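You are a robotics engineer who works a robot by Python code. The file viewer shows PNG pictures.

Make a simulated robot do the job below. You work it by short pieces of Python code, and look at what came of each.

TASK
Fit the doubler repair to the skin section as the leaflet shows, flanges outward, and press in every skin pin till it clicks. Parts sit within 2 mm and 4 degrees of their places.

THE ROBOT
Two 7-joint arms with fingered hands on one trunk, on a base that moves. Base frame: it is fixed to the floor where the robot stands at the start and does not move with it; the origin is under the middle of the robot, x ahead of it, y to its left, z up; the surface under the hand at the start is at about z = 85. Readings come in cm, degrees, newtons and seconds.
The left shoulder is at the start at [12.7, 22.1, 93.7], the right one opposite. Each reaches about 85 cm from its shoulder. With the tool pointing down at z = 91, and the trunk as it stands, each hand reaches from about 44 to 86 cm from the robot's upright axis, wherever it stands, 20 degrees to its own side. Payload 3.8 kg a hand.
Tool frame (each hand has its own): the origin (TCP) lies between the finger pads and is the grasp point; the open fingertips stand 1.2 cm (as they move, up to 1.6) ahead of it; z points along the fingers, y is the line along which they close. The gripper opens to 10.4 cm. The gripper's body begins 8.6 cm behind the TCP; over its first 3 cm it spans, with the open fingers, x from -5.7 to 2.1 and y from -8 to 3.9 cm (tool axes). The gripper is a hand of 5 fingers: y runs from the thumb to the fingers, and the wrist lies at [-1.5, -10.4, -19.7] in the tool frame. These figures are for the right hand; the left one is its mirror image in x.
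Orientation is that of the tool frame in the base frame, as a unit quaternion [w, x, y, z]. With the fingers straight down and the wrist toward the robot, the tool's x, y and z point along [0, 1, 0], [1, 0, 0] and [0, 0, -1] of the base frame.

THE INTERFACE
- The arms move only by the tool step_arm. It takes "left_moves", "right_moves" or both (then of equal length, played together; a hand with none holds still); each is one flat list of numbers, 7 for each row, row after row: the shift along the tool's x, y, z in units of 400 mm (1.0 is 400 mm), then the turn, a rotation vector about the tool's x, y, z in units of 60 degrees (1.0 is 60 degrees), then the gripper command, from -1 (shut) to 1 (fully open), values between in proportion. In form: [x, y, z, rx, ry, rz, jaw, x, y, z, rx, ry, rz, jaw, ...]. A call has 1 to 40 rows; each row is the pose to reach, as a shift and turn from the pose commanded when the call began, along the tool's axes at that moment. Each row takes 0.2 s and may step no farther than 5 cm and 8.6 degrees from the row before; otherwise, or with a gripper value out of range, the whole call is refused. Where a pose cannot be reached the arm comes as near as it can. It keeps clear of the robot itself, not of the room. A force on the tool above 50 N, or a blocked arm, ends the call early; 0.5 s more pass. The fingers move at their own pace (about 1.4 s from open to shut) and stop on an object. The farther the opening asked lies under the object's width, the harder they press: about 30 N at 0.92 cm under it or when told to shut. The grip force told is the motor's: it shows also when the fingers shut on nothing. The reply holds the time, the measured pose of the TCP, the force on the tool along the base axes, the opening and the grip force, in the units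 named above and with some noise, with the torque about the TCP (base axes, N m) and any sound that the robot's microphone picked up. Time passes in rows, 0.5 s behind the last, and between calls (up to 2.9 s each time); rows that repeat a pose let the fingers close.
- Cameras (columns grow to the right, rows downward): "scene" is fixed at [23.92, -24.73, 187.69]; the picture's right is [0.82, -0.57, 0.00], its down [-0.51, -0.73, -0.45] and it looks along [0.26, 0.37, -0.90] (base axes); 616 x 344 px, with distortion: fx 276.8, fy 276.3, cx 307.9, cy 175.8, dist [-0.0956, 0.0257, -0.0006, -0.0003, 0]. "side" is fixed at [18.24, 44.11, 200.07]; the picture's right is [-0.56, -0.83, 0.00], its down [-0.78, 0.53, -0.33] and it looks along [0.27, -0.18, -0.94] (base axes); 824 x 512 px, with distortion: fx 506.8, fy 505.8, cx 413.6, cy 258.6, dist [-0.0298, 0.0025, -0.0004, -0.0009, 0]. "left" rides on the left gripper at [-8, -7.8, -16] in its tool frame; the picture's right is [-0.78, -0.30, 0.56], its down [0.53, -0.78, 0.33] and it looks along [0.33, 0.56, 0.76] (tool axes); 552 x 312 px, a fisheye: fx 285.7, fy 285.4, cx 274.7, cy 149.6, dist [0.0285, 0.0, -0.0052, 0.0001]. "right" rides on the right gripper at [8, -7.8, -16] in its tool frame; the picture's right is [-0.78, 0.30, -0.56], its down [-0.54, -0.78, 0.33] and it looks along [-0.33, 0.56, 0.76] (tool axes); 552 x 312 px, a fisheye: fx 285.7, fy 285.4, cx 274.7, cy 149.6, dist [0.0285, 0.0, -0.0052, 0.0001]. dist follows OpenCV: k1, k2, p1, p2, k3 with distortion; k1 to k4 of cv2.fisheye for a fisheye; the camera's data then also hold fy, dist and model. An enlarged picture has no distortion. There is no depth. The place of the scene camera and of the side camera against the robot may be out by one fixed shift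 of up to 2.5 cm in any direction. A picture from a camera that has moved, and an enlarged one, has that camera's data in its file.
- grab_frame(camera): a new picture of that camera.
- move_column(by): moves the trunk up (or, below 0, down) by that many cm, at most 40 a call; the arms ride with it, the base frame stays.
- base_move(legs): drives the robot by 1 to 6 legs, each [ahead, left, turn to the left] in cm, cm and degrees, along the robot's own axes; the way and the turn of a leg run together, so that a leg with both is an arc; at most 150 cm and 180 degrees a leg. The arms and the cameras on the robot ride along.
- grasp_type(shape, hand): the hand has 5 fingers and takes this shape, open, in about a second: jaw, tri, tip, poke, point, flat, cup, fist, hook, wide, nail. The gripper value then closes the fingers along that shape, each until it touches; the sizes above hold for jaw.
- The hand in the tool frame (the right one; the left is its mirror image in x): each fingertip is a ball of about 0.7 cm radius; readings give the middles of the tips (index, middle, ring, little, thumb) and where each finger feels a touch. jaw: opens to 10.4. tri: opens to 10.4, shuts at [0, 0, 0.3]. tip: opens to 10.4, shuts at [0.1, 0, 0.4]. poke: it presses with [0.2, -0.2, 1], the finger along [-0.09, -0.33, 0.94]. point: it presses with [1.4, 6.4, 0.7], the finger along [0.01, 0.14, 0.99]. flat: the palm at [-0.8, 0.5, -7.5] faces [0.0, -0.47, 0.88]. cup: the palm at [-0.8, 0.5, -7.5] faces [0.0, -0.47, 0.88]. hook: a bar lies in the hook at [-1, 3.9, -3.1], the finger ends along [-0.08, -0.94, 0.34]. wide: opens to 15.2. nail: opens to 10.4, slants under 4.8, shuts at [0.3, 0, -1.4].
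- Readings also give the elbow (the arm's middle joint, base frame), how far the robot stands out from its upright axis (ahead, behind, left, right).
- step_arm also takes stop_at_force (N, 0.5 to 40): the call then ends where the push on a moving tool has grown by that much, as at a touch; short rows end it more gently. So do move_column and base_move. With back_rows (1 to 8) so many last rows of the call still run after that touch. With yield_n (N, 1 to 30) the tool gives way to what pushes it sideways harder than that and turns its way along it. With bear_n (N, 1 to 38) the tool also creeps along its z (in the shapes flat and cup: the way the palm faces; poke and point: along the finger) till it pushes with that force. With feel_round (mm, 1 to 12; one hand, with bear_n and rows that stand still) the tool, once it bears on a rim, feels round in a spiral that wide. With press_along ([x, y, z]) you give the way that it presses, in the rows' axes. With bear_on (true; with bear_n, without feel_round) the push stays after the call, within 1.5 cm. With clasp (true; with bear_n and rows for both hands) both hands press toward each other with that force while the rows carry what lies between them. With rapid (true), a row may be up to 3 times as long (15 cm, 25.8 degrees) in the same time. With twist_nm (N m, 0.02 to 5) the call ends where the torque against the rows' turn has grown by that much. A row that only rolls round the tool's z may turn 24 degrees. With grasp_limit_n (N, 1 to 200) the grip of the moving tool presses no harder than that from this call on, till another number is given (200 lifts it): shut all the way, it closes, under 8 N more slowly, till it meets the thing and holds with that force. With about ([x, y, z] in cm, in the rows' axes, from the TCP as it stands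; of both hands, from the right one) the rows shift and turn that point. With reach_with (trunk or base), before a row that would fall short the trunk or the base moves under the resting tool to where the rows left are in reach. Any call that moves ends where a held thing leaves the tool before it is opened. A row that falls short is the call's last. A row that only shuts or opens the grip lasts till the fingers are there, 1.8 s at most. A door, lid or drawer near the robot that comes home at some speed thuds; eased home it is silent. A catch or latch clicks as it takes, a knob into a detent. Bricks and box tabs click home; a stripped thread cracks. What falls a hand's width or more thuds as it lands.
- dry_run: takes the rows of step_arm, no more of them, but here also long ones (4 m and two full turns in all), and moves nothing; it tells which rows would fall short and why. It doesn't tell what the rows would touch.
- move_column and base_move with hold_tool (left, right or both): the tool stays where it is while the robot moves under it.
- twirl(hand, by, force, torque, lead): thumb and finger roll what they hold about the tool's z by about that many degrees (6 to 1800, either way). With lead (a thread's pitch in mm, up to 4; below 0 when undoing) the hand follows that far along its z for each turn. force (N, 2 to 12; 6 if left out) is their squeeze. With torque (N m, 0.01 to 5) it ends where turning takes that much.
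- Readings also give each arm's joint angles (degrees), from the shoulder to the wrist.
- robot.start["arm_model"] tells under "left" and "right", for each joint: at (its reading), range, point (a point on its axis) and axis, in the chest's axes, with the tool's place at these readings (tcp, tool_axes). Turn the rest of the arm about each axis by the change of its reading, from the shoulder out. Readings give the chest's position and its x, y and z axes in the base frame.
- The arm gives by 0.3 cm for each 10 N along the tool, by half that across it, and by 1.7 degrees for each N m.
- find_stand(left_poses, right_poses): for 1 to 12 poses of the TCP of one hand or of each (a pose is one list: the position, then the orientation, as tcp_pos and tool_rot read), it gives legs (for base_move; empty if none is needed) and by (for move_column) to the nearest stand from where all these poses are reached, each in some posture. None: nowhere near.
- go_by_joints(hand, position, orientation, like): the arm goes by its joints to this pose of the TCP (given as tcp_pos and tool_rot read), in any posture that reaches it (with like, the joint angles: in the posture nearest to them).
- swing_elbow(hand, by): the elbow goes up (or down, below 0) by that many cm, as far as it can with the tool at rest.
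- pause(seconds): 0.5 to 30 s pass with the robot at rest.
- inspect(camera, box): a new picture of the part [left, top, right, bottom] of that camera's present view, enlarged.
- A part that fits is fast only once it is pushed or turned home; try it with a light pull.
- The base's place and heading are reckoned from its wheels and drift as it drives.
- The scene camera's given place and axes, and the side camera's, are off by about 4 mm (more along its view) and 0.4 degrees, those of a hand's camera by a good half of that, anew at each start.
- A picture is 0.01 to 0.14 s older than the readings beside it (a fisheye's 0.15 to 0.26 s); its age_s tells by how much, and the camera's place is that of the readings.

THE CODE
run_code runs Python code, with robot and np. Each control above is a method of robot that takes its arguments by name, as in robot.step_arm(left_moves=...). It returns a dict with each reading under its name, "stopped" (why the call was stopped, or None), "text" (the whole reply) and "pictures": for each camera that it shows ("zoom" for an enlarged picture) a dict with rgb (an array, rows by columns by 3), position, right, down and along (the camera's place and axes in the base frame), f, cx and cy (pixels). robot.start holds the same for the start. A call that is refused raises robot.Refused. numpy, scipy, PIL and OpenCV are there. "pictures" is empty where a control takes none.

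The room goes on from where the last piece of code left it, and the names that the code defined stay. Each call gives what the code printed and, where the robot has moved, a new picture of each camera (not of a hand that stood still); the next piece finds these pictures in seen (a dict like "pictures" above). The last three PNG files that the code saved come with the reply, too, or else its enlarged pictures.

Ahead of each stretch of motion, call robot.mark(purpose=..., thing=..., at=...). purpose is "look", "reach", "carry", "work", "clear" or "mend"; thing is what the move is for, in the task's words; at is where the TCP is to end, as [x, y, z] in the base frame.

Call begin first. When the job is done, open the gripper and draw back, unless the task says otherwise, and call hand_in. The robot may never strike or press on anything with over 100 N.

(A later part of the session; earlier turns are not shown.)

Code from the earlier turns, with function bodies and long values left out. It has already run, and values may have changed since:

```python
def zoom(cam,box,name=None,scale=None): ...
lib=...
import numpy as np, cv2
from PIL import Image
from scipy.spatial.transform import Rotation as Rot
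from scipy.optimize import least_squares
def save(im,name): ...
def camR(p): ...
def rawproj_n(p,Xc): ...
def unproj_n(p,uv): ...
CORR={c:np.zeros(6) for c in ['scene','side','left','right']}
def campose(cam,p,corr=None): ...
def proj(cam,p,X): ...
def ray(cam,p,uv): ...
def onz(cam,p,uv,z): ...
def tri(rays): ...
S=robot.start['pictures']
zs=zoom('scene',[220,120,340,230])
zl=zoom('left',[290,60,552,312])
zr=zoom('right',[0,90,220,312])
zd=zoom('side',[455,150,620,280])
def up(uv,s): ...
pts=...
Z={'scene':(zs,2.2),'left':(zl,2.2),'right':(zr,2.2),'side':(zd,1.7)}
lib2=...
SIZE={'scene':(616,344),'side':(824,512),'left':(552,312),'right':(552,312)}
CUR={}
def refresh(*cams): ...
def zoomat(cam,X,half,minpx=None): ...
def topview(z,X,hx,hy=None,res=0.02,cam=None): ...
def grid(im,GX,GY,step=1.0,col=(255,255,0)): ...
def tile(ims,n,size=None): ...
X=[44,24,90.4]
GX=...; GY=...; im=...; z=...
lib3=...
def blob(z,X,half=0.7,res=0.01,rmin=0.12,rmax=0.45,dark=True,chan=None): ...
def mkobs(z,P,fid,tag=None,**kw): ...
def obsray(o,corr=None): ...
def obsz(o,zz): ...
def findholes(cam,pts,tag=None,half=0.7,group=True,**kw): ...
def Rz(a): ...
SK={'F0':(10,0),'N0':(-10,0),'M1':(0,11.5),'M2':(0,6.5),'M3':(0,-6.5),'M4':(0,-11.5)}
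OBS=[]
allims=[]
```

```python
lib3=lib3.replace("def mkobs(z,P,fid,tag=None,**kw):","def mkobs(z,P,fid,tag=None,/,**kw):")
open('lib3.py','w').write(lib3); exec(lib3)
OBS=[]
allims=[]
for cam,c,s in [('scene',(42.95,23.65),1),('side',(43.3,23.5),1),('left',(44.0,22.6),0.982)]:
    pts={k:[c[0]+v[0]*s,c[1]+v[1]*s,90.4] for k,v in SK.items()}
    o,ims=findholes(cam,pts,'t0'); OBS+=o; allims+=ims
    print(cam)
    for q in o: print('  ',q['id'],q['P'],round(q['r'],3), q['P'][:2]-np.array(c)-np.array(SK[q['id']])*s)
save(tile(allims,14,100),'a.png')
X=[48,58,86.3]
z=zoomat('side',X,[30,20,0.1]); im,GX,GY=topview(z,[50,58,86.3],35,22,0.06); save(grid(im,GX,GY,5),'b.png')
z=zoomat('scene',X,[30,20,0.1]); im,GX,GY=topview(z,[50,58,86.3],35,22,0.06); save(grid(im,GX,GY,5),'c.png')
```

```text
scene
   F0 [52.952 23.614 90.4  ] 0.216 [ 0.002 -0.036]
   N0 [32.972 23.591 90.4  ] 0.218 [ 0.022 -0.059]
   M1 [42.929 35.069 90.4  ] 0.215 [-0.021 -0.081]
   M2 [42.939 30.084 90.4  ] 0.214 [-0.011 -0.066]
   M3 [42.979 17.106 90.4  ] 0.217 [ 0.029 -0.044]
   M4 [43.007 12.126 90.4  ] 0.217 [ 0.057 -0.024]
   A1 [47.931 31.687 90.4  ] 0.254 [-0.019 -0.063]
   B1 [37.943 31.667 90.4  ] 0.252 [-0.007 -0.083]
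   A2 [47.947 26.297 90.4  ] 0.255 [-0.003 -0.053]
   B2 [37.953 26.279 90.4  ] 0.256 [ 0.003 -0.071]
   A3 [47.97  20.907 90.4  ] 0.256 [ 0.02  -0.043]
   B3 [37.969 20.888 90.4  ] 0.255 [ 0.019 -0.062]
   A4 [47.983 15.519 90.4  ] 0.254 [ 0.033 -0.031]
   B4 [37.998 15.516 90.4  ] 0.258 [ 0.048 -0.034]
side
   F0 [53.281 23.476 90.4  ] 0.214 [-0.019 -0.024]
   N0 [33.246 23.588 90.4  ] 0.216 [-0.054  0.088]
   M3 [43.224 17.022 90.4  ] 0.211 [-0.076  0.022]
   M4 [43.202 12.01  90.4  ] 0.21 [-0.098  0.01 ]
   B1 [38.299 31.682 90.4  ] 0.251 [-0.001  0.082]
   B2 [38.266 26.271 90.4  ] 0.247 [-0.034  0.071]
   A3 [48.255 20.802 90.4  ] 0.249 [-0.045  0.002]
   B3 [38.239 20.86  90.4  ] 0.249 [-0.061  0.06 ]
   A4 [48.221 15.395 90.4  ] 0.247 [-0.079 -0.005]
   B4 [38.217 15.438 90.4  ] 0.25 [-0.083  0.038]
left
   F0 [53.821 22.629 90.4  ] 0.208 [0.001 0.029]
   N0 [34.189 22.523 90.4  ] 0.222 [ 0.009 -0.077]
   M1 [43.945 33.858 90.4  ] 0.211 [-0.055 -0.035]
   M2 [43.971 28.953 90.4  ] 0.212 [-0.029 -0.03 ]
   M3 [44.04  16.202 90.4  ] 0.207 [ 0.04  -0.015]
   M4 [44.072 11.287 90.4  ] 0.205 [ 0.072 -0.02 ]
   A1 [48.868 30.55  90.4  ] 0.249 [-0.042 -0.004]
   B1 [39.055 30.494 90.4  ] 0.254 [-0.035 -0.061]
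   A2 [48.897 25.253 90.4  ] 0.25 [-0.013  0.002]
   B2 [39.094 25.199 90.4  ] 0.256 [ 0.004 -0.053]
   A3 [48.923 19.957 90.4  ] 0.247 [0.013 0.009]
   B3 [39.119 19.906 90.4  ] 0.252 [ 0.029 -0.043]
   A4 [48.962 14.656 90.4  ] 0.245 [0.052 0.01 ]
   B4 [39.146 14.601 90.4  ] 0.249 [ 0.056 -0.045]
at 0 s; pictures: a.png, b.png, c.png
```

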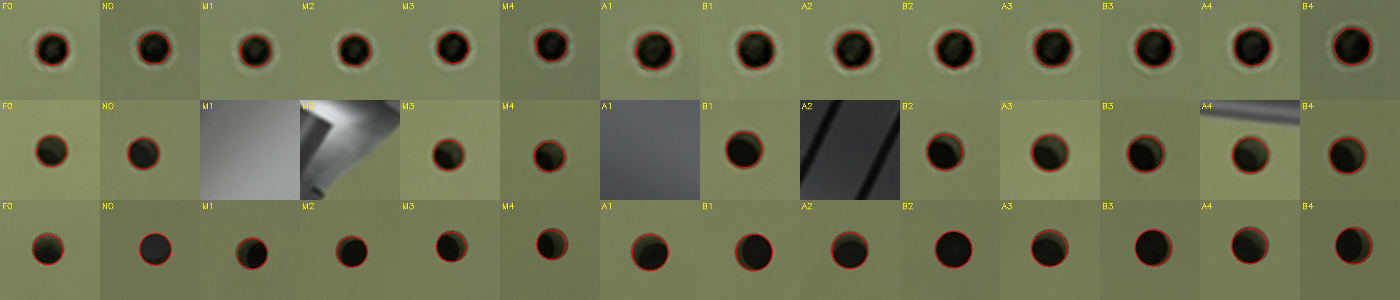

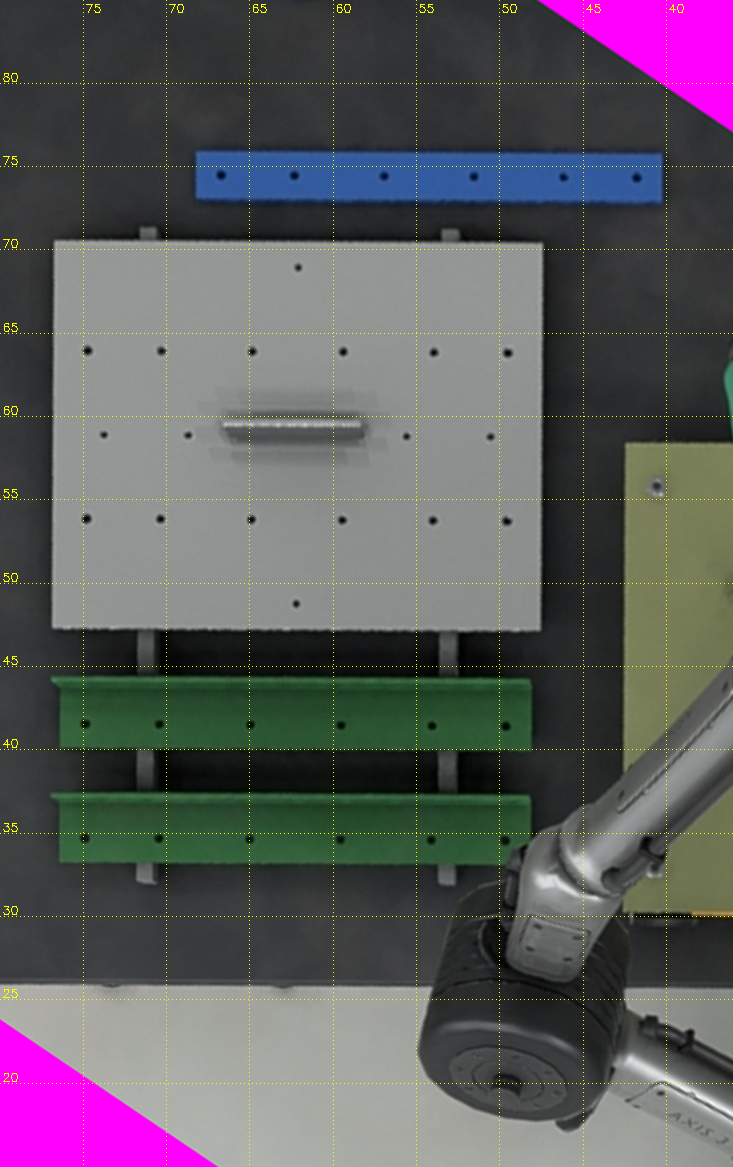

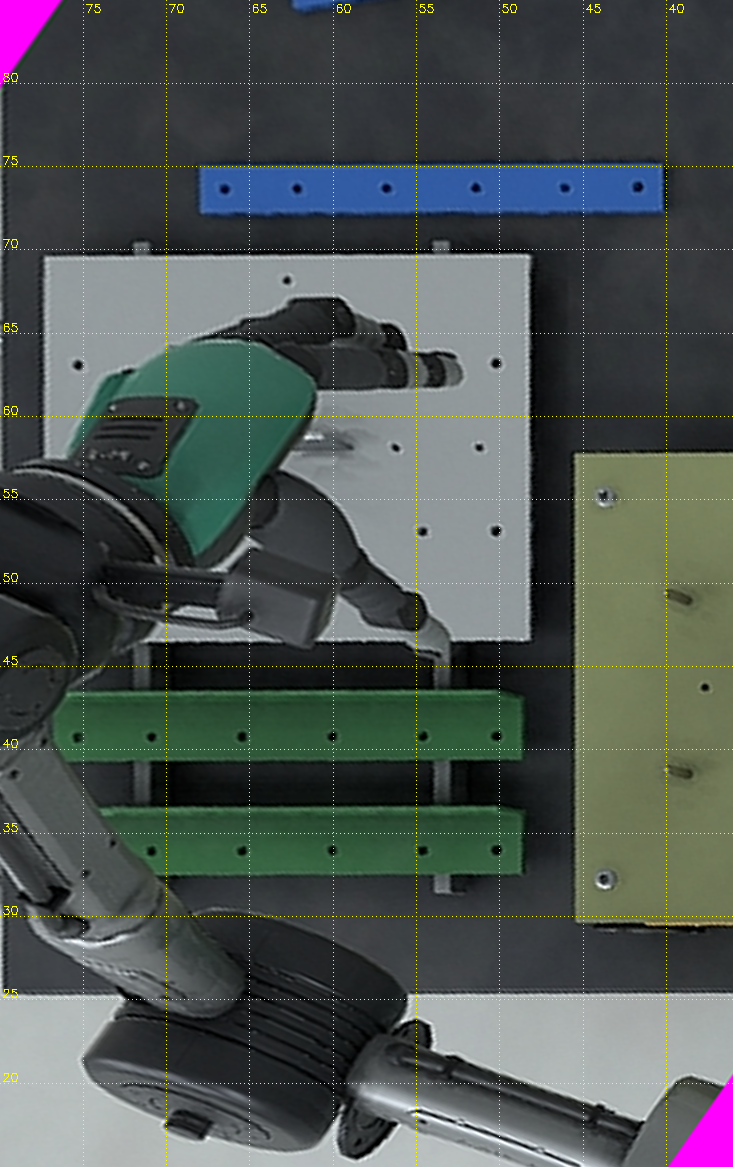

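```python
DW={'A0':(5,12.5),'A5':(5,-12.5),'B0':(-5,12.5),'B5':(-5,-12.5)}
DB=dict(SK);DB.update(DW)
ROW={'0':(0,12.5),'1':(0,8.1),'2':(0,2.7),'3':(0,-2.7),'4':(0,-8.1),'5':(0,-12.5)}
def place(model,c,yaw,z,pre='',s=1):
    return {pre+k:Rz(yaw)@np.array([v[0]*s,v[1]*s,v[2] if len(v)>2 else 0])+np.array([c[0],c[1],z]) for k,v in model.items()}
allims=[]
g={'side':[('d',DB,(58.85,62.15),-0.3,86.3,1.008),('s1',ROW,(74.4,54.2),-0.4,86.3,1),('g1',ROW,(41.45,62.2),-0.3,86.3,1.008),('g2',ROW,(34.6,62.25),-0.3,86.3,1.008)],
   'scene':[('d',DB,(58.1,62.75),0.2,86.3,1.005),('s1',ROW,(73.65,54.1),0.2,86.3,0.995),('g1',ROW,(40.7,62.75),0.2,86.3,1.008),('g2',ROW,(33.9,62.75),0.2,86.3,1.008)]}
for cam in g:
    for pre,m,c,yaw,z,s in g[cam]:
        o,ims=findholes(cam,place(m,c,yaw,z,pre+'_',s),'t0'); OBS+=o; allims+=ims
        print(cam,pre,[(q['id'],q['P'][:2].round(2).tolist(),round(q['r'],3)) for q in o])
save(tile(allims,18,76),'a.png')
z=zoomat('side',[88,53,86.3],[6,17,0.1]); im,GX,GY=topview(z,[88,53,86.3],7,18,0.04); i1=grid(im,GX,GY,2)
z=zoomat('scene',[88,53,86.3],[6,17,0.1]); im,GX,GY=topview(z,[88,53,86.3],7,18,0.04); i2=grid(im,GX,GY,2)
save(tile([i1,i2],1),'b.png')
z=zoomat('left',[60,58,86.3],[33,20,0.1]); im,GX,GY=topview(z,[62,58,85.8],33,22,0.06); save(grid(im,GX,GY,5),'c.png')
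```

```text
side d [('d_F0', [68.86, 62.08], np.float64(0.215)), ('d_N0', [48.69, 62.2], np.float64(0.217)), ('d_M1', [58.85, 73.74], np.float64(0.217)), ('d_M2', [58.81, 68.69], np.float64(0.213)), ('d_M3', [58.72, 55.57], np.float64(0.21)), ('d_M4', [58.71, 50.54], np.float64(0.215)), ('d_A1', [63.87, 70.28], np.float64(0.254)), ('d_B1', [53.77, 70.33], np.float64(0.256)), ('d_A2', [63.83, 64.83], np.float64(0.256)), ('d_B2', [53.74, 64.89], np.float64(0.255)), ('d_A3', [63.79, 59.38], np.float64(0.251)), ('d_B3', [53.72, 59.44], np.float64(0.254)), ('d_A4', [63.75, 53.93], np.float64(0.249)), ('d_B4', [53.68, 54.0], np.float64(0.257)), ('d_A0', [63.9, 74.72], np.float64(0.292)), ('d_A5', [63.74, 49.5], np.float64(0.29)), ('d_B0', [53.8, 74.78], np.float64(0.292)), ('d_B5', [53.67, 49.56], np.float64(0.291))]
side s1 [('s1_0', [74.41, 66.7], np.float64(0.296)), ('s1_1', [74.39, 62.31], np.float64(0.265)), ('s1_2', [74.36, 56.93], np.float64(0.267)), ('s1_3', [74.32, 51.54], np.float64(0.263)), ('s1_4', [74.3, 46.16], np.float64(0.262)), ('s1_5', [74.27, 41.77], np.float64(0.292))]
side g1 [('g1_0', [41.51, 74.86], np.float64(0.31)), ('g1_1', [41.48, 70.41], np.float64(0.272)), ('g1_2', [41.45, 64.96], np.float64(0.274)), ('g1_3', [41.42, 59.52], np.float64(0.27)), ('g1_4', [41.39, 54.07], np.float64(0.27)), ('g1_5', [41.36, 49.63], np.float64(0.299))]
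side g2 [('g2_0', [34.66, 74.9], np.float64(0.314)), ('g2_1', [34.63, 70.46], np.float64(0.276)), ('g2_2', [34.6, 65.01], np.float64(0.28)), ('g2_3', [34.56, 59.57], np.float64(0.282)), ('g2_4', [34.54, 54.12], np.float64(0.28)), ('g2_5', [34.51, 49.68], np.float64(0.308))]
scene d [('d_F0', [68.17, 62.72], np.float64(0.224)), ('d_M3', [58.14, 56.2], np.float64(0.226)), ('d_M4', [58.16, 51.18], np.float64(0.22)), ('d_B4', [53.11, 54.58], np.float64(0.252)), ('d_A0', [63.09, 75.25], np.float64(0.283)), ('d_A5', [63.2, 50.18], np.float64(0.296)), ('d_B5', [53.1, 50.16], np.float64(0.29))]
scene s1 [('s1_0', [73.66, 66.44], np.float64(0.295)), ('s1_1', [73.68, 62.08], np.float64(0.268)), ('s1_2', [73.71, 56.73], np.float64(0.271)), ('s1_3', [73.72, 51.38], np.float64(0.266)), ('s1_4', [73.75, 46.02], np.float64(0.267)), ('s1_5', [73.75, 41.65], np.float64(0.295))]
scene g1 [('g1_0', [40.76, 75.29], np.float64(0.284)), ('g1_1', [40.78, 70.86], np.float64(0.276)), ('g1_2', [40.8, 65.44], np.float64(0.279)), ('g1_3', [40.81, 60.03], np.float64(0.274)), ('g1_4', [40.81, 54.57], np.float64(0.274)), ('g1_5', [40.82, 50.15], np.float64(0.301))]
scene g2 [('g2_1', [33.91, 70.84], np.float64(0.271)), ('g2_2', [33.93, 65.42], np.float64(0.276)), ('g2_3', [33.95, 60.02], np.float64(0.277)), ('g2_4', [33.96, 54.56], np.float64(0.278)), ('g2_5', [33.97, 50.14], np.float64(0.309))]
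at 0 s; pictures: a.png, b.png, c.png
```

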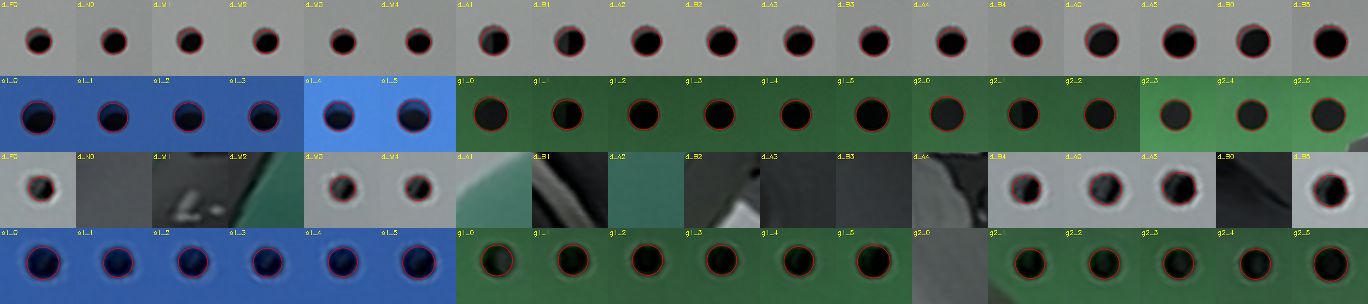

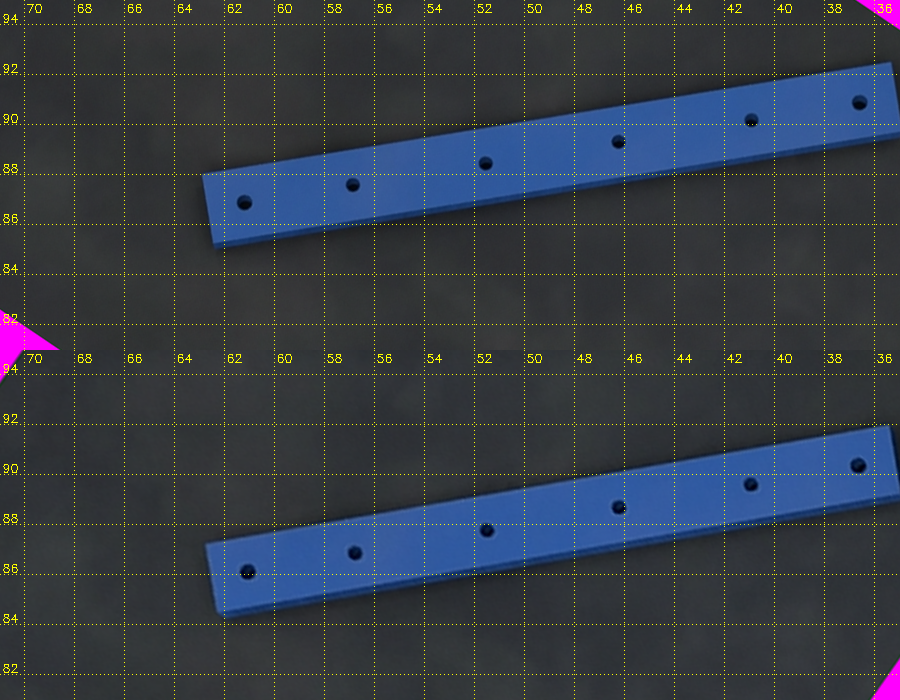

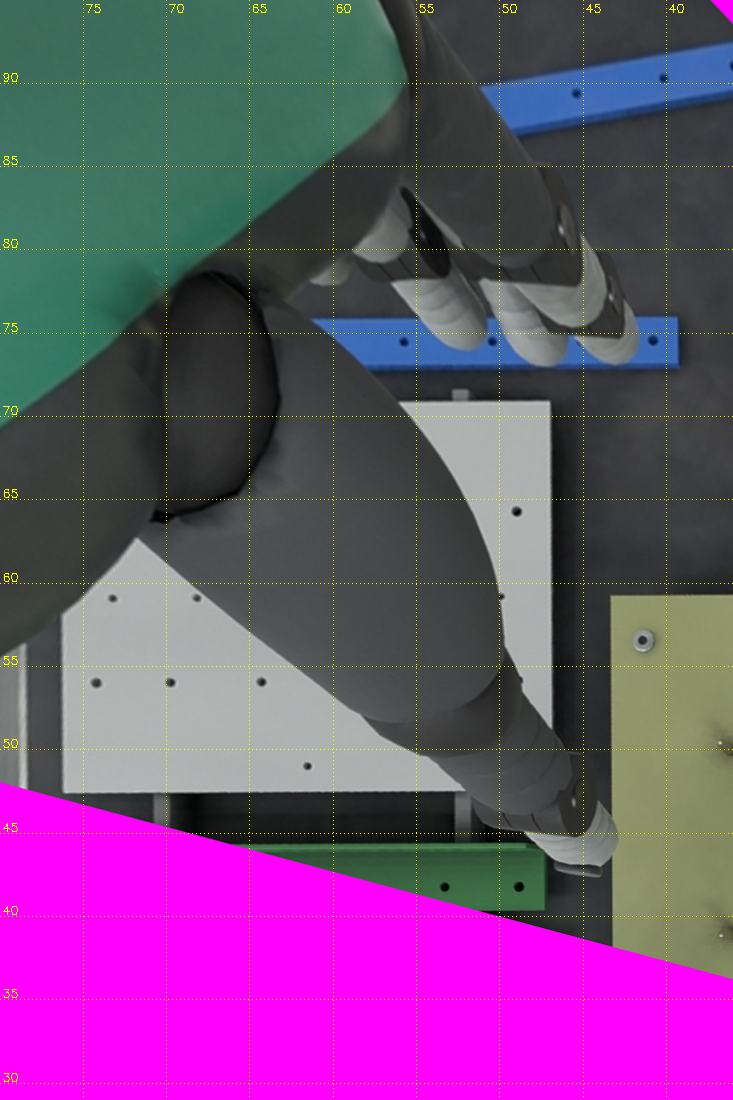

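```python
allims=[]
g={'side':[('s2',ROW,(88.85,48.9),9.2,86.3,0.997)],
   'scene':[('s2',ROW,(88.2,48.85),9.8,86.3,0.992)],
   'left':[('d',DB,(59.1,61.55),0.1,85.8,1.015),('s1',ROW,(74.5,53.1),0.2,85.8,0.99),('g1',ROW,(41.7,61.5),0.2,85.8,1.015),('g2',ROW,(34.9,61.5),0.2,85.8,1.015),('s2',ROW,(88.9,48.0),9.5,85.8,0.99)]}
for cam in g:
    for pre,m,c,yaw,z,s in g[cam]:
        o,ims=findholes(cam,place(m,c,yaw,z,pre+'_',s),'t0'); OBS+=o; allims+=ims
        print(cam,pre,[(q['id'],q['P'][:2].round(2).tolist(),round(float(q['r']),3)) for q in o])
# screws (dark socket)
for cam,pts in {'scene':{'scFL':(53.9,40.9),'scFR':(54.0,6.55),'scNL':(31.85,40.9),'scNR':(31.95,6.5)},
                'side':{'scFL':(54.45,40.7),'scFR':(54.25,6.2),'scNR':(32.15,6.3)},
                'left':{'scFL':(54.75,39.55),'scFR':(55.0,5.65),'scNL':(33.05,39.45)},
                'right':{'scFR':(54.7,5.7)}}.items():
    o,ims=findholes(cam,{k:[v[0],v[1],90.4] for k,v in pts.items()},'t0',half=0.5); OBS+=o; allims+=ims
    print(cam,[(q['id'],q['P'][:2].round(2).tolist(),round(float(q['r']),3)) for q in o])
save(tile(allims,15,90),'a.png')
ims=[]
for cam in ['scene','side','right','left']:
    z=zoomat(cam,[45,-7,90],[18,12,0.1]); im,GX,GY=topview(z,[45,-7,90.4],19,13,0.05); ims.append(grid(im,GX,GY,5))
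save(tile(ims,2),'b.png')
```

```text
side s2 [('s2_0', [86.87, 61.22], 0.294), ('s2_1', [87.57, 56.89], 0.264), ('s2_2', [88.43, 51.58], 0.259), ('s2_3', [89.3, 46.25], 0.261), ('s2_4', [90.16, 40.94], 0.261), ('s2_5', [90.86, 36.61], 0.291)]
scene s2 [('s2_0', [86.14, 61.1], 0.297), ('s2_1', [86.89, 56.81], 0.268), ('s2_2', [87.8, 51.53], 0.27), ('s2_3', [88.72, 46.26], 0.268), ('s2_4', [89.64, 40.99], 0.273), ('s2_5', [90.35, 36.66], 0.294)]
left d [('d_N0', [49.0, 61.5], 0.209), ('d_M1', [59.06, 73.21], 0.238), ('d_M2', [59.08, 68.16], 0.232), ('d_B1', [54.01, 69.71], 0.242), ('d_B2', [54.02, 64.22], 0.218), ('d_A5', [64.23, 48.96], 0.276), ('d_B0', [53.98, 74.16], 0.278)]
left s1 [('s1_2', [74.42, 55.73], 0.263), ('s1_3', [74.46, 50.43], 0.263), ('s1_5', [74.52, 40.8], 0.289)]
left g1 [('g1_5', [41.77, 48.84], 0.308)]
left g2 []
left s2 [('s2_3', [89.31, 45.39], 0.266), ('s2_4', [90.24, 40.16], 0.266), ('s2_5', [90.98, 35.9], 0.291)]
scene [('scFL', [53.98, 40.92], 0.246), ('scFR', [54.08, 6.49], 0.249), ('scNL', [31.94, 40.9], 0.247), ('scNR', [32.02, 6.45], 0.253)]
side [('scFL', [54.45, 40.69], 0.252), ('scFR', [54.25, 6.16], 0.252), ('scNR', [32.16, 6.29], 0.253)]
left [('scFL', [54.79, 39.6], 0.251), ('scFR', [54.99, 5.63], 0.252)]
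right [('scFR', [54.64, 5.57], 0.256)]
at 0 s; pictures: a.png, b.png
```

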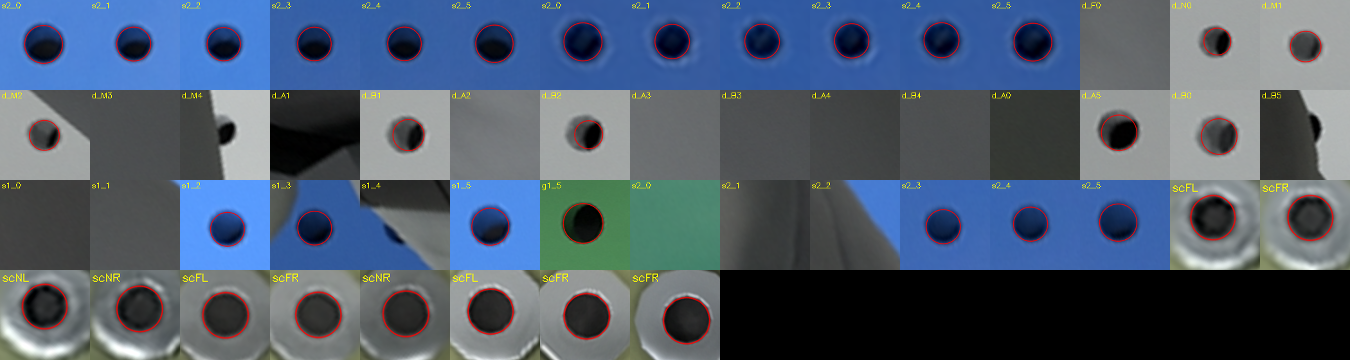

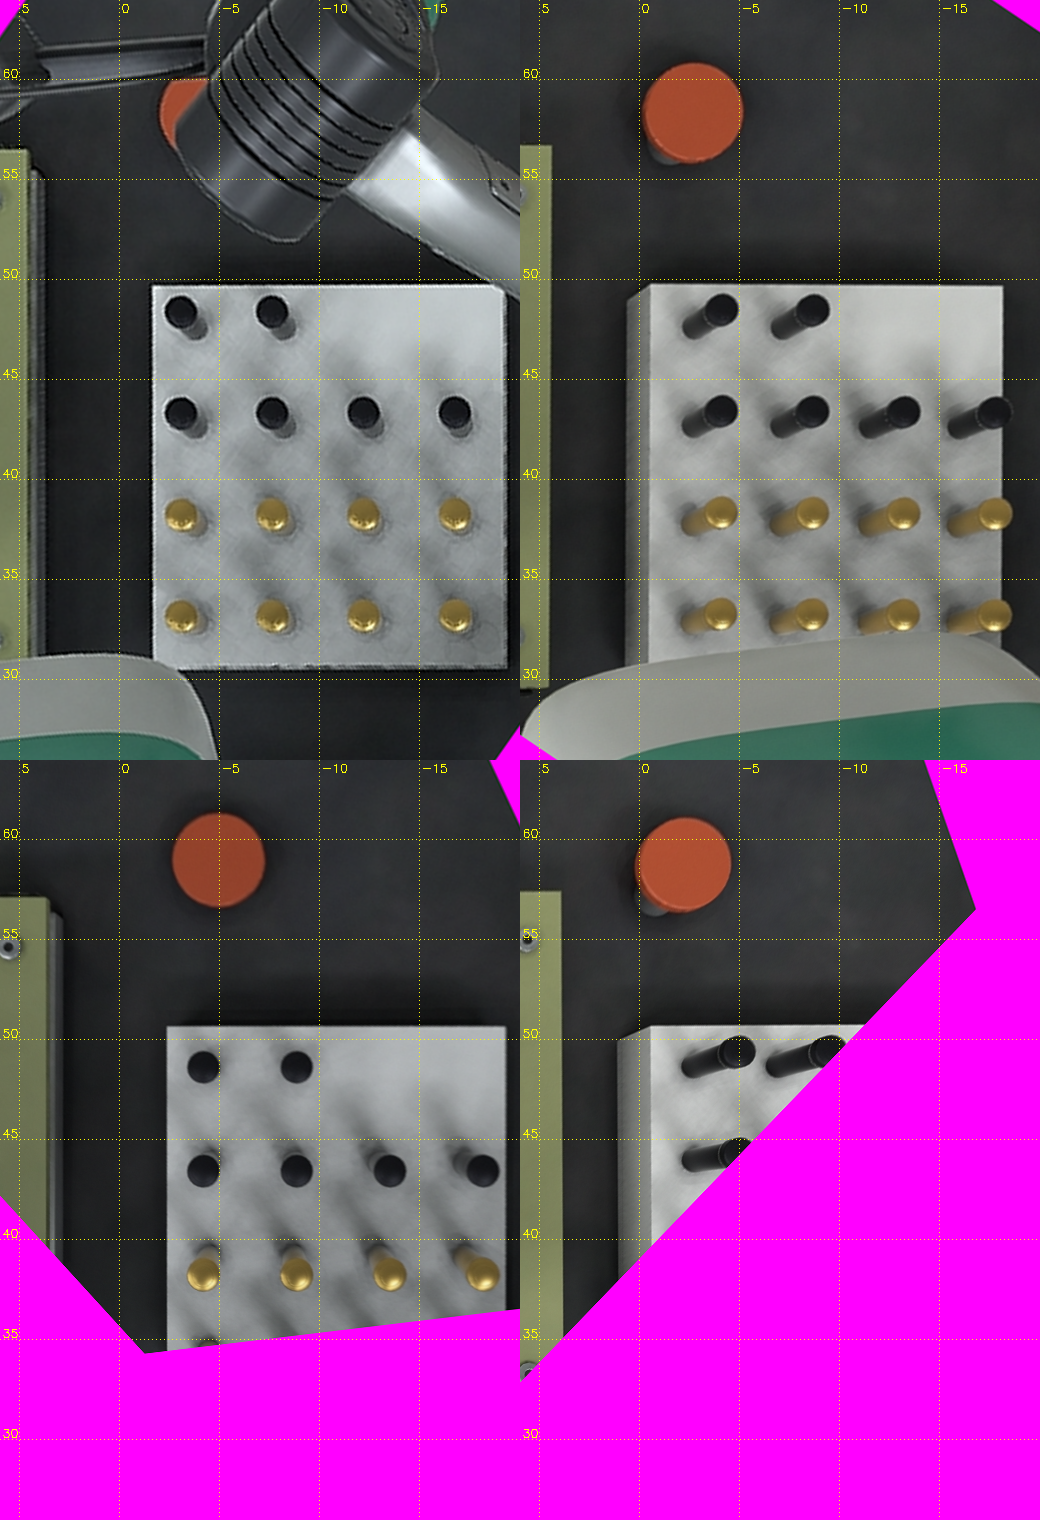

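```python
lib4 = r'''
from scipy.ndimage import map_coordinates, gaussian_filter, gaussian_filter1d
def circfit(z,X,r0,search=0.4,rtol=0.06,res=None,sat=None,arc=None,smooth=None):
    res=res or max(0.008,r0/50); half=r0*(1+rtol)+search+0.15
    im,GX,GY=topview(z,X,half,half,res)
    bad=((im[...,0]>250)&(im[...,1]<5)&(im[...,2]>250))
    f=np.sqrt(im.astype(np.float32)+4)
    sm=smooth or max(1.0,0.012/res)
    f=np.stack([gaussian_filter(f[...,k],sm) for k in range(3)],-1)
    gy,gx=np.gradient(f,axis=(0,1))
    badd=cv2.dilate(bad.astype(np.uint8),np.ones((11,11),np.uint8))>0
    gx[badd]=0; gy[badd]=0
    n=im.shape[0]; c0=(n-1)/2; R0=r0/res
    A=np.linspace(0,2*np.pi,90,endpoint=False)
    if arc is not None: # arc: (direction in base xy deg, half width)
        base=np.degrees(np.arctan2(-np.cos(A),-np.sin(A)))
        A=A[abs((base-arc[0]+180)%360-180)<arc[1]]
    ca,sa=np.cos(A),np.sin(A)
    mag=np.sqrt((gx**2+gy**2).sum(-1)); s0=sat or max(np.percentile(mag,97)*0.35,1e-3)
    s=int(search/res); best=None
    for rr in R0*(1+np.array([-1,-.5,0,.5,1])*rtol):
        acc=np.zeros((2*s+1,2*s+1),np.float32)
        for a,b in zip(ca[::2],sa[::2]):
            j=int(round(c0+rr*a)); i=int(round(c0+rr*b))
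            gr=gx[i-s:i+s+1,j-s:j+s+1]*a+gy[i-s:i+s+1,j-s:j+s+1]*b
            m=np.sqrt((gr**2).sum(-1)); mm=mag[i-s:i+s+1,j-s:j+s+1]
            acc+=np.tanh(m/s0)*(m/(mm+1e-6))**4
        i,j=np.unravel_index(acc.argmax(),acc.shape)
        if best is None or acc[i,j]>best[0]: best=(acc[i,j],c0+j-s,c0+i-s,rr)
    score=best[0]/len(ca[::2]); q=np.array(best[1:],float)
    for it,w in enumerate([max(4,0.035/res),max(3,0.025/res)]):
        t=np.arange(-w,w+.01,0.25); rr=q[2]+t
        xs=q[0]+ca[:,None]*rr; ys=q[1]+sa[:,None]*rr
        gr=np.stack([map_coordinates(gx[...,k],[ys,xs],order=1)*ca[:,None]+map_coordinates(gy[...,k],[ys,xs],order=1)*sa[:,None] for k in range(3)],-1)
        m=np.sqrt((gr**2).sum(-1)); m=gaussian_filter1d(m,2,axis=1); k=m.argmax(1); ok=(k>0)&(k<len(t)-1)&(m.max(1)>0.3*s0)
        if ok.sum()<12: return None,im
        px=xs[np.arange(len(A)),k][ok]; py=ys[np.arange(len(A)),k][ok]
        sol=least_squares(lambda q:np.r_[np.hypot(px-q[0],py-q[1])-q[2],(q[2]-R0)/(R0*rtol)*0.7],q,loss='cauchy',f_scale=0.6); q=sol.x
    e=np.hypot(px-q[0],py-q[1])-q[2]; inl=(abs(e)<max(1.2,0.012/res)).sum()/len(A)
    P=np.array([GX[0,0]-q[1]*res,GY[0,0]-q[0]*res,X[2]])
    im=im.copy()
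    for a in np.linspace(0,2*np.pi,24,endpoint=False):
        cv2.circle(im,(int((q[0]+q[2]*np.cos(a))*16),int((q[1]+q[2]*np.sin(a))*16)),10,(255,0,0),-1,cv2.LINE_AA,4)
    return (P,q[2]*res,inl,score),im
def findcirc(cam,pts,r0,tag=None,search=0.3,minq=0.6,**kw):
    out=[];ims=[];cache=[]
    W,H=SIZE[cam]
    for k,X in pts.items():
        X=np.array(X,float); r=r0(k) if callable(r0) else r0; half=r*1.1+search+0.15
        t,R=campose(cam,CUR[cam])
        if ((X-t)@R)[2]<1: continue
        uv=proj(cam,CUR[cam],X)[0]
        if not(3<uv[0]<W-3 and 3<uv[1]<H-3): continue
        z=None
        C=np.array([[a,b,0] for a in(-1,1) for b in(-1,1)])*half+X
        for zz in cache:
            q=proj(cam,zz,C); h,w=zz['rgb'].shape[:2]
            if (q>2).all() and (q[:,0]<w-2).all() and (q[:,1]<h-2).all(): z=zz;break
        if z is None:
            z=zoomat(cam,X,[half*1.1,half*1.1,0.05],minpx=min(W,H)/6.2)
            if z is None: continue
            cache.append(z)
        res,im=circfit(z,X,r,search,**kw)
        im=cv2.resize(im,(140,140),interpolation=cv2.INTER_AREA)
        good=res is not None and res[2]>=minq
        cv2.putText(im,'%s %s'%(k,'%.2f'%res[2] if res else '-'),(2,12),0,0.4,(255,255,0) if good else (255,60,60),1); ims.append(im)
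        if good: out.append(mkobs(z,res[0],k,tag,r=res[1],P=res[0],q=res[2]))
    return out,ims
def show(o): print([(q['id'],q['P'].round(2).tolist(),round(float(q['r']),3)) for q in o])
'''
open('lib4.py','w').write(lib4); exec(lib4)
RK={}
for i in range(4):
    for j in range(4):
        if i==0 and j>1: continue
        RK['p%d%d'%(i,j)]=(7.5-5*i,6.75-4.5*j)
allims=[]; PO=[]
for cam,c,s in [('scene',(40.75,-9.9),1.012),('side',(40.85,-10.95),1.012),('right',(40.85,-11.15),1.035),('left',(41.6,-11.8),1.03)]:
    o,ims=findcirc(cam,place(RK,c,0,90.4,'',s),0.8,'t0',search=0.4,minq=0.55); PO+=o; allims+=ims; show(o)
for cam,c in [('side',(58.35,-2.75)),('right',(58.95,-4.95)),('left',(58.8,-2.4))]:
    o,ims=findcirc(cam,{'disc':[c[0],c[1],90.4]},2.35,'t0',search=0.4,minq=0.4); PO+=o; allims+=ims; show(o)
save(tile(allims,10),'a.png')
```

```text
[('p00', [48.38, -3.08, 90.4], 0.799), ('p01', [48.4, -7.64, 90.4], 0.796), ('p10', [43.31, -3.09, 90.4], 0.799), ('p11', [43.33, -7.64, 90.4], 0.799), ('p12', [43.32, -12.22, 90.4], 0.796), ('p13', [43.34, -16.79, 90.4], 0.8), ('p20', [38.23, -3.08, 90.4], 0.82), ('p22', [38.29, -12.23, 90.4], 0.785), ('p23', [38.27, -16.8, 90.4], 0.809), ('p30', [33.14, -3.1, 90.4], 0.813), ('p31', [33.16, -7.67, 90.4], 0.817), ('p32', [33.22, -12.23, 90.4], 0.783), ('p33', [33.24, -16.82, 90.4], 0.786)]
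[('p00', [48.47, -4.08, 90.4], 0.854), ('p10', [43.41, -4.05, 90.4], 0.85), ('p11', [43.37, -8.61, 90.4], 0.858), ('p12', [43.35, -13.17, 90.4], 0.864), ('p13', [43.31, -17.71, 90.4], 0.86), ('p20', [38.37, -4.1, 90.4], 0.796), ('p21', [38.34, -8.66, 90.4], 0.796), ('p22', [38.32, -13.23, 90.4], 0.799), ('p23', [38.3, -17.81, 90.4], 0.813), ('p30', [33.3, -4.08, 90.4], 0.794), ('p31', [33.27, -8.65, 90.4], 0.793), ('p32', [33.25, -13.2, 90.4], 0.794), ('p33', [33.23, -17.79, 90.4], 0.812)]
[('p00', [48.63, -4.19, 90.4], 0.82), ('p01', [48.63, -8.86, 90.4], 0.819), ('p10', [43.44, -4.18, 90.4], 0.82), ('p11', [43.43, -8.86, 90.4], 0.821)]
[]
[('disc', [58.38, -2.72, 90.4], 2.438)]
[('disc', [58.99, -4.95, 90.4], 2.31)]
[('disc', [58.81, -2.26, 90.4], 2.283)]
at 0 s; pictures: a.png
```

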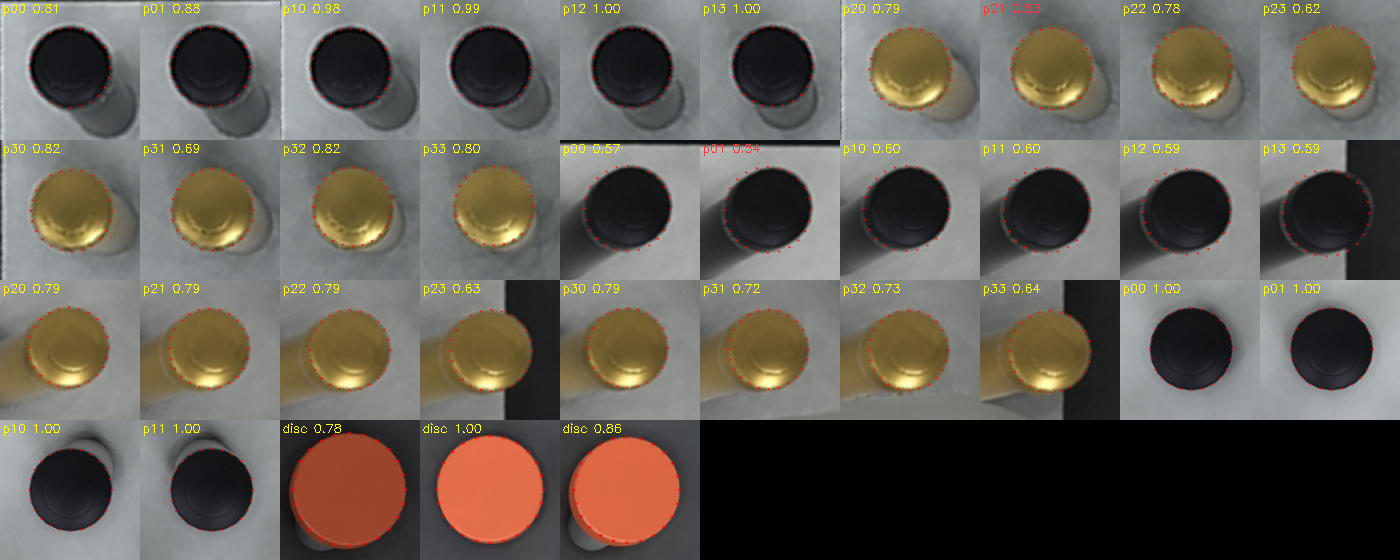

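```python
lib5 = r'''
MODEL={}  # feature id -> (body, local xyz)
BODY={}   # body -> [x,y,z,yaw]
FREE={}
BASEOFF={0:np.zeros(3)}  # stand index -> (dx,dy,dyaw): world = Rz(dyaw)*reported + d
def bodypt(b,l):
    return Rz(b[3])@np.array([l[0],l[1],l[2] if len(l)>2 else 0.])+b[:3]
def wpt(fid):
    if fid in MODEL: return bodypt(BODY[MODEL[fid][0]],MODEL[fid][1])
    return FREE[fid]
def bundle(obs,extra=None,verbose=True):
    bodies=sorted({MODEL[o['id']][0] for o in obs if o['id'] in MODEL}); free=sorted({o['id'] for o in obs if o['id'] not in MODEL})
    cams=['scene','side','left','right']
    views=sorted({(o['cam'],o['tag']) for o in obs if o['cam'] in('left','right')})
    x0=np.concatenate([CORR[c] for c in cams]+[np.zeros(3)]+[BODY[b] for b in bodies]+[FREE[f] for f in free]+[np.zeros(6*len(views))])
    nb=27; nf=nb+4*len(bodies); nv=nf+3*len(free)
    groups={}
    for k,o in enumerate(obs): groups.setdefault((o['cam'],o['tag'] if o['cam'] in('left','right') else None),[]).append(k)
    V=np.array([o['v'] for o in obs]); SG=np.array([o.get('sig',0.012) for o in obs])
    Rs={c:camR(S[c]) for c in('scene','side')}
    bi=np.array([bodies.index(MODEL[o['id']][0]) if o['id'] in MODEL else -1 for o in obs]); fi=np.array([free.index(o['id']) if o['id'] not in MODEL else -1 for o in obs])
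    L=np.array([np.r_[MODEL[o['id']][1],0][:3] if o['id'] in MODEL else np.zeros(3) for o in obs],float)
    def fun(x,det=False):
        B=x[nb:nf].reshape(-1,4); F=x[nf:nv].reshape(-1,3); VW=x[nv:].reshape(-1,6)
        P=np.zeros((len(obs),3)); m=bi>=0
        b=B[bi[m]]; a=np.radians(b[:,3]); l=L[m]
        P[m]=b[:,:3]+np.c_[np.cos(a)*l[:,0]-np.sin(a)*l[:,1],np.sin(a)*l[:,0]+np.cos(a)*l[:,1],l[:,2]]
        if len(free): P[~m]=F[fi[~m]]
        E=np.zeros((len(obs),2))
        for key,ks in groups.items():
            c=x[6*cams.index(key[0]):][:6]
            if key in views: c=c+VW[views.index(key)]
            t,R=campose(key[0],obs[ks[0]]['p'],c)
            Xc=(P[ks]-t)@R; v=V[ks]; d=Xc-v*(Xc*v).sum(1)[:,None]
            e1=np.cross(v,[0,1.,0]); e1/=np.linalg.norm(e1,axis=1)[:,None]; e2=np.cross(v,e1)
            E[ks]=np.c_[(d*e1).sum(1),(d*e2).sum(1)]
        if det: return E
        r=E/SG[:,None]; n=np.linalg.norm(r,axis=1)[:,None]; r=r*np.sqrt(4*np.log1p(n*n/4)/(n*n+1e-12))
        pr=[]
        for i,c in enumerate(cams):
            cc=x[6*i:6*i+6]
            if i<2: pr+=list((cc[:3]-x[24:27]@Rs[c])/[.25,.25,.5])+list(cc[3:]/np.radians(.28))
            else: pr+=list(cc[:3]/[.16,.16,.25])+list(cc[3:]/np.radians(.17))
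        pr+=list(x[24:27]/1.4)
        pr+=list((VW/np.r_[[VSIG[0]]*3,[np.radians(VSIG[1])]*3]).ravel())
        if extra: pr+=list(extra({b:B[i] for i,b in enumerate(bodies)},{f:F[i] for i,f in enumerate(free)}))
        return np.r_[r.ravel(),pr]
    sol=least_squares(fun,x0,x_scale='jac'); x=sol.x
    cov=np.linalg.pinv(sol.jac.T@sol.jac); sd=np.sqrt(np.diag(cov))
    for i,c in enumerate(cams): CORR[c]=x[6*i:6*i+6].copy()
    for i,b in enumerate(bodies): BODY[b]=x[nb+4*i:][:4].copy()
    for i,f in enumerate(free): FREE[f]=x[nf+3*i:][:3].copy()
    E=fun(x,True)
    if verbose:
        for i,c in enumerate(cams): print(c,CORR[c][:3],np.degrees(CORR[c][3:]),'sd',sd[6*i:6*i+3],np.degrees(sd[6*i+3:6*i+6]))
        for i,b in enumerate(bodies): print(b,BODY[b],'sd',sd[nb+4*i:][:4])
        for i,f in enumerate(free): print(f,FREE[f])
        for key,ks in groups.items():
            e=np.linalg.norm(E[ks],axis=1); w=x[nv+6*views.index(key):][:6] if key in views else None
            print(key,len(ks),'med %.3f max %.3f'%(np.median(e),e.max()),obs[ks[int(e.argmax())]]['id'],'' if w is None else (w[:3],np.degrees(w[3:])))
    return E
VSIG=[0.02,0.03]
'''
open('lib5.py','w').write(lib5); exec(lib5)
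for k,v in SK.items(): MODEL[k]=('skin',v)
for k,v in DB.items(): MODEL['d_'+k]=('d',v)
for b in ['s1','s2','g1','g2']:
    for k,v in ROW.items(): MODEL[b+'_'+k]=(b,v)
for k,v in RK.items(): MODEL[k]=('rack',v)
BODY.update(skin=np.array([44,22.6,89.7,0]),d=np.array([59,61.5,86.5,0]),s1=np.array([74.5,53,85.4,0]),s2=np.array([88.9,48,85.4,9.5]),g1=np.array([41.7,61.5,86.5,0]),g2=np.array([34.9,61.5,86.5,0]),rack=np.array([41,-11,91,0.]))
FREE.update(scFL=np.array([55,39.8,90.]),scFR=np.array([55,5.4,90.]),scNL=np.array([33,39.8,90.]),scNR=np.array([33,5.4,90.]),disc=np.array([59,-5,88.]))
for o in OBS:
    if o['id'].startswith('d_'): o['sig']=0.06 if o['cam']=='left' else 0.025
for o in PO:
    o['sig']=0.02 if (o['cam']=='right' or (o['cam']=='scene' and o['id'][1] in '01')) else 0.04
OBS+= [o for o in PO if not(o['cam']=='side' and o['id'][1] in '01')]
E=bundle(OBS)
```

```text
scene [1.318 0.856 0.205] [0.183 0.004 0.107] sd [0.164 0.141 0.16 ] [0.042 0.061 0.09 ]
side [ 0.826 -0.733  0.898] [ 0.047 -0.186 -0.308] sd [0.172 0.148 0.161] [0.047 0.057 0.095]
left [-0.093  0.026 -0.395] [0.108 0.017 0.266] sd [0.128 0.124 0.165] [0.074 0.058 0.082]
right [-0.054  0.002  0.411] [ 0.059  0.108 -0.045] sd [0.126 0.127 0.168] [0.136 0.142 0.124]
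d [58.833 61.062 86.732  0.019] sd [0.169 0.129 0.156 0.103]
g1 [41.631 61.054 86.761  0.021] sd [0.168 0.127 0.154 0.102]
g2 [34.835 61.059 86.743  0.013] sd [0.169 0.128 0.155 0.103]
rack [ 41.374 -11.206  91.361   0.033] sd [0.147 0.126 0.153 0.113]
s1 [74.96  53.445 85.435  0.019] sd [0.162 0.137 0.157 0.103]
s2 [89.554 48.197 85.469  9.558] sd [0.159 0.149 0.159 0.104]
skin [43.855 22.555 90.001  0.036] sd [0.144 0.126 0.151 0.1  ]
disc [60.241 -4.882 86.928]
scFL [54.851 39.761 90.226]
scFR [54.862  5.35  90.221]
scNL [  61.443  268.147 -246.138]
scNR [32.856  5.343 90.186]
('scene', None) 61 med 0.008 max 0.041 p33 
('side', None) 64 med 0.006 max 0.020 p23 
('left', 't0') 31 med 0.005 max 0.039 disc (array([-0.001,  0.   , -0.003]), array([0.003, 0.001, 0.008]))
('right', 't0') 6 med 0.004 max 0.010 disc (array([-0.001,  0.   ,  0.003]), array([ 0.002,  0.003, -0.001]))
at 0 s; pictures: none, as the robot has not moved
```

```python
OBS=[o for o in OBS if o['id']!='scNL']
lib6=r'''
def vview(z,X,hw,z0,z1,res=0.01,n=None):
    """vertical plane through X, facing the camera (or with horizontal axis n)"""
    cam=z['cam']; t,R=campose(cam,z); X=np.array(X,float)
    if n is None:
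        d=X[:2]-t[:2]; d/=np.linalg.norm(d); u=np.array([d[1],-d[0],0])
    else: u=np.array(n,float)
    gu=-hw+(np.arange(int(round(2*hw/res)))+.5)*res; gz=z1-(np.arange(int(round((z1-z0)/res)))+.5)*res
    GZ,GU=np.meshgrid(gz,gu,indexing='ij')
    P=np.c_[X[0]+GU.ravel()*u[0],X[1]+GU.ravel()*u[1],GZ.ravel()]
    uv=proj(cam,z,P).astype(np.float32).reshape(GZ.shape+(2,))
    return cv2.remap(z['rgb'],uv[...,0],uv[...,1],cv2.INTER_CUBIC,borderValue=(255,0,255)),GZ,GU
def crop(z,X,half,size=400,marks=(),gain=1.0):
    cam=z['cam']; t,R=campose(cam,z); X=np.array(X,float)
    d=X-t; D=np.linalg.norm(d); d/=D; up=np.array([0,0,1.]) if abs(d[2])<0.995 else np.array([1.,0,0])
    u=np.cross(d,up); u/=np.linalg.norm(u); v=np.cross(d,u)
    g=(np.arange(size)+.5)/size*2*half-half; GV,GU=np.meshgrid(g,g,indexing='ij')
    P=X+GU.reshape(-1,1)*u+GV.reshape(-1,1)*v
    uv=proj(cam,z,P).astype(np.float32).reshape(size,size,2)
    im=cv2.remap(z['rgb'],uv[...,0],uv[...,1],cv2.INTER_CUBIC,borderValue=(255,0,255))
    if gain!=1: im=np.clip(255*(im/255.)**(1/gain),0,255).astype(np.uint8)
    for m in marks:
        m=np.atleast_2d(m); w=m-t; w=w*(D/(w@d))[:,None]+t-X
        for a,b in zip(w@u,w@v):
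            cv2.circle(im,(int(((a+half)/2/half*size-.5)*16),int(((b+half)/2/half*size-.5)*16)),20,(255,0,0),-1,cv2.LINE_AA,4)
    cv2.putText(im,cam,(2,12),0,0.45,(255,255,0),1)
    return im
def look(cam,X,half,size=400,marks=(),gain=1.0):
    t,R=campose(cam,CUR[cam])
    z=zoomat(cam,X,half*1.1,minpx=min(SIZE[cam])/6.2) if ((np.array(X)-t)@R)[2]>1 else None
    if z is None: return np.zeros((size,size,3),np.uint8)
    return crop(z,X,half,size,marks,gain)
def ring(c,r,n=16): 
    a=np.linspace(0,2*np.pi,n,endpoint=False); return np.array(c)+r*np.c_[np.cos(a),np.sin(a),0*a]
'''
open('lib6.py','w').write(lib6); exec(lib6)
ims=[]
for cam,k in [('scene','A0'),('left','A5'),('right','A5'),('side','B5')]:
    X=bodypt(BODY['skin'],DW[k]); z=zoomat(cam,X+[0,0,1],1.5,minpx=50)
    im,GZ,GU=vview(z,X,1.0,89,93,0.006); ims.append(grid(im,GZ,GU,0.5))
save(tile(ims,4),'a.png')
ims=[]
for cam,k in [('side','p10'),('left','p00'),('side','p20'),('scene','p20')]:
    X=wpt(k); z=zoomat(cam,X+[0,0,-1.5],2.5,minpx=50)
    im,GZ,GU=vview(z,X,1.4,85,94.5,0.01); ims.append(grid(im,GZ,GU,0.5))
save(tile(ims,4),'b.png')
ims=[look('side',[58.8,61,88],5,450),look('scene',[58.8,58,88],3,450),look('left',FREE['disc'],3.5,450),look('scene',[42,47,87.5],3.5,450),look('side',[42,75,87.5],3.5,450),look('scene',[43.85,22.55,90],3.5,450)]
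save(tile(ims,3),'c.png')
```

```text
Traceback (most recent call last):
  File "code14", line 42, in <module>
    im,GZ,GU=vview(z,X,1.0,89,93,0.006); ims.append(grid(im,GZ,GU,0.5))
             ~~~~~^^^^^^^^^^^^^^^^^^^^^
TypeError: 'NoneType' object is not subscriptable
at 0 s; pictures: 114_zoom.png, 115_zoom.png
```

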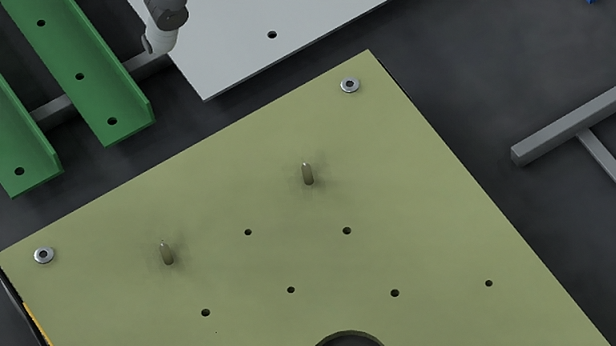

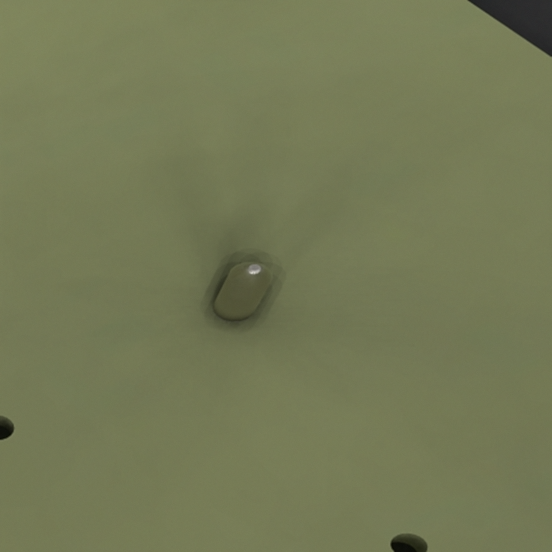

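```python
ims=[]
for cam,k in [('scene','A0'),('left','A5'),('left','B5'),('side','B5')]:
    X=bodypt(BODY['skin'],DW[k]); z=zoomat(cam,X+[0,0,1],1.5,minpx=50)
    im,GZ,GU=vview(z,X,1.0,89,93,0.006); ims.append(grid(im,GZ,GU,0.5))
save(tile(ims,4),'a.png')
ims=[]
for cam,k in [('side','p10'),('left','p00'),('side','p20'),('scene','p20')]:
    X=wpt(k); z=zoomat(cam,X+[0,0,-1.5],2.5,minpx=50)
    im,GZ,GU=vview(z,X,1.4,85,94.5,0.01); ims.append(grid(im,GZ,GU,0.5))
save(tile(ims,4),'b.png')
ims=[look('side',[58.8,61,88],5,450),look('scene',[58.8,58,88],3,450),look('left',FREE['disc'],3.5,450),look('scene',[42,47,87.5],3.5,450),look('side',[42,75,87.5],3.5,450),look('scene',[43.85,22.55,90],3.5,450)]
save(tile(ims,3),'c.png')
```

```text
at 0 s; pictures: a.png, b.png, c.png
```

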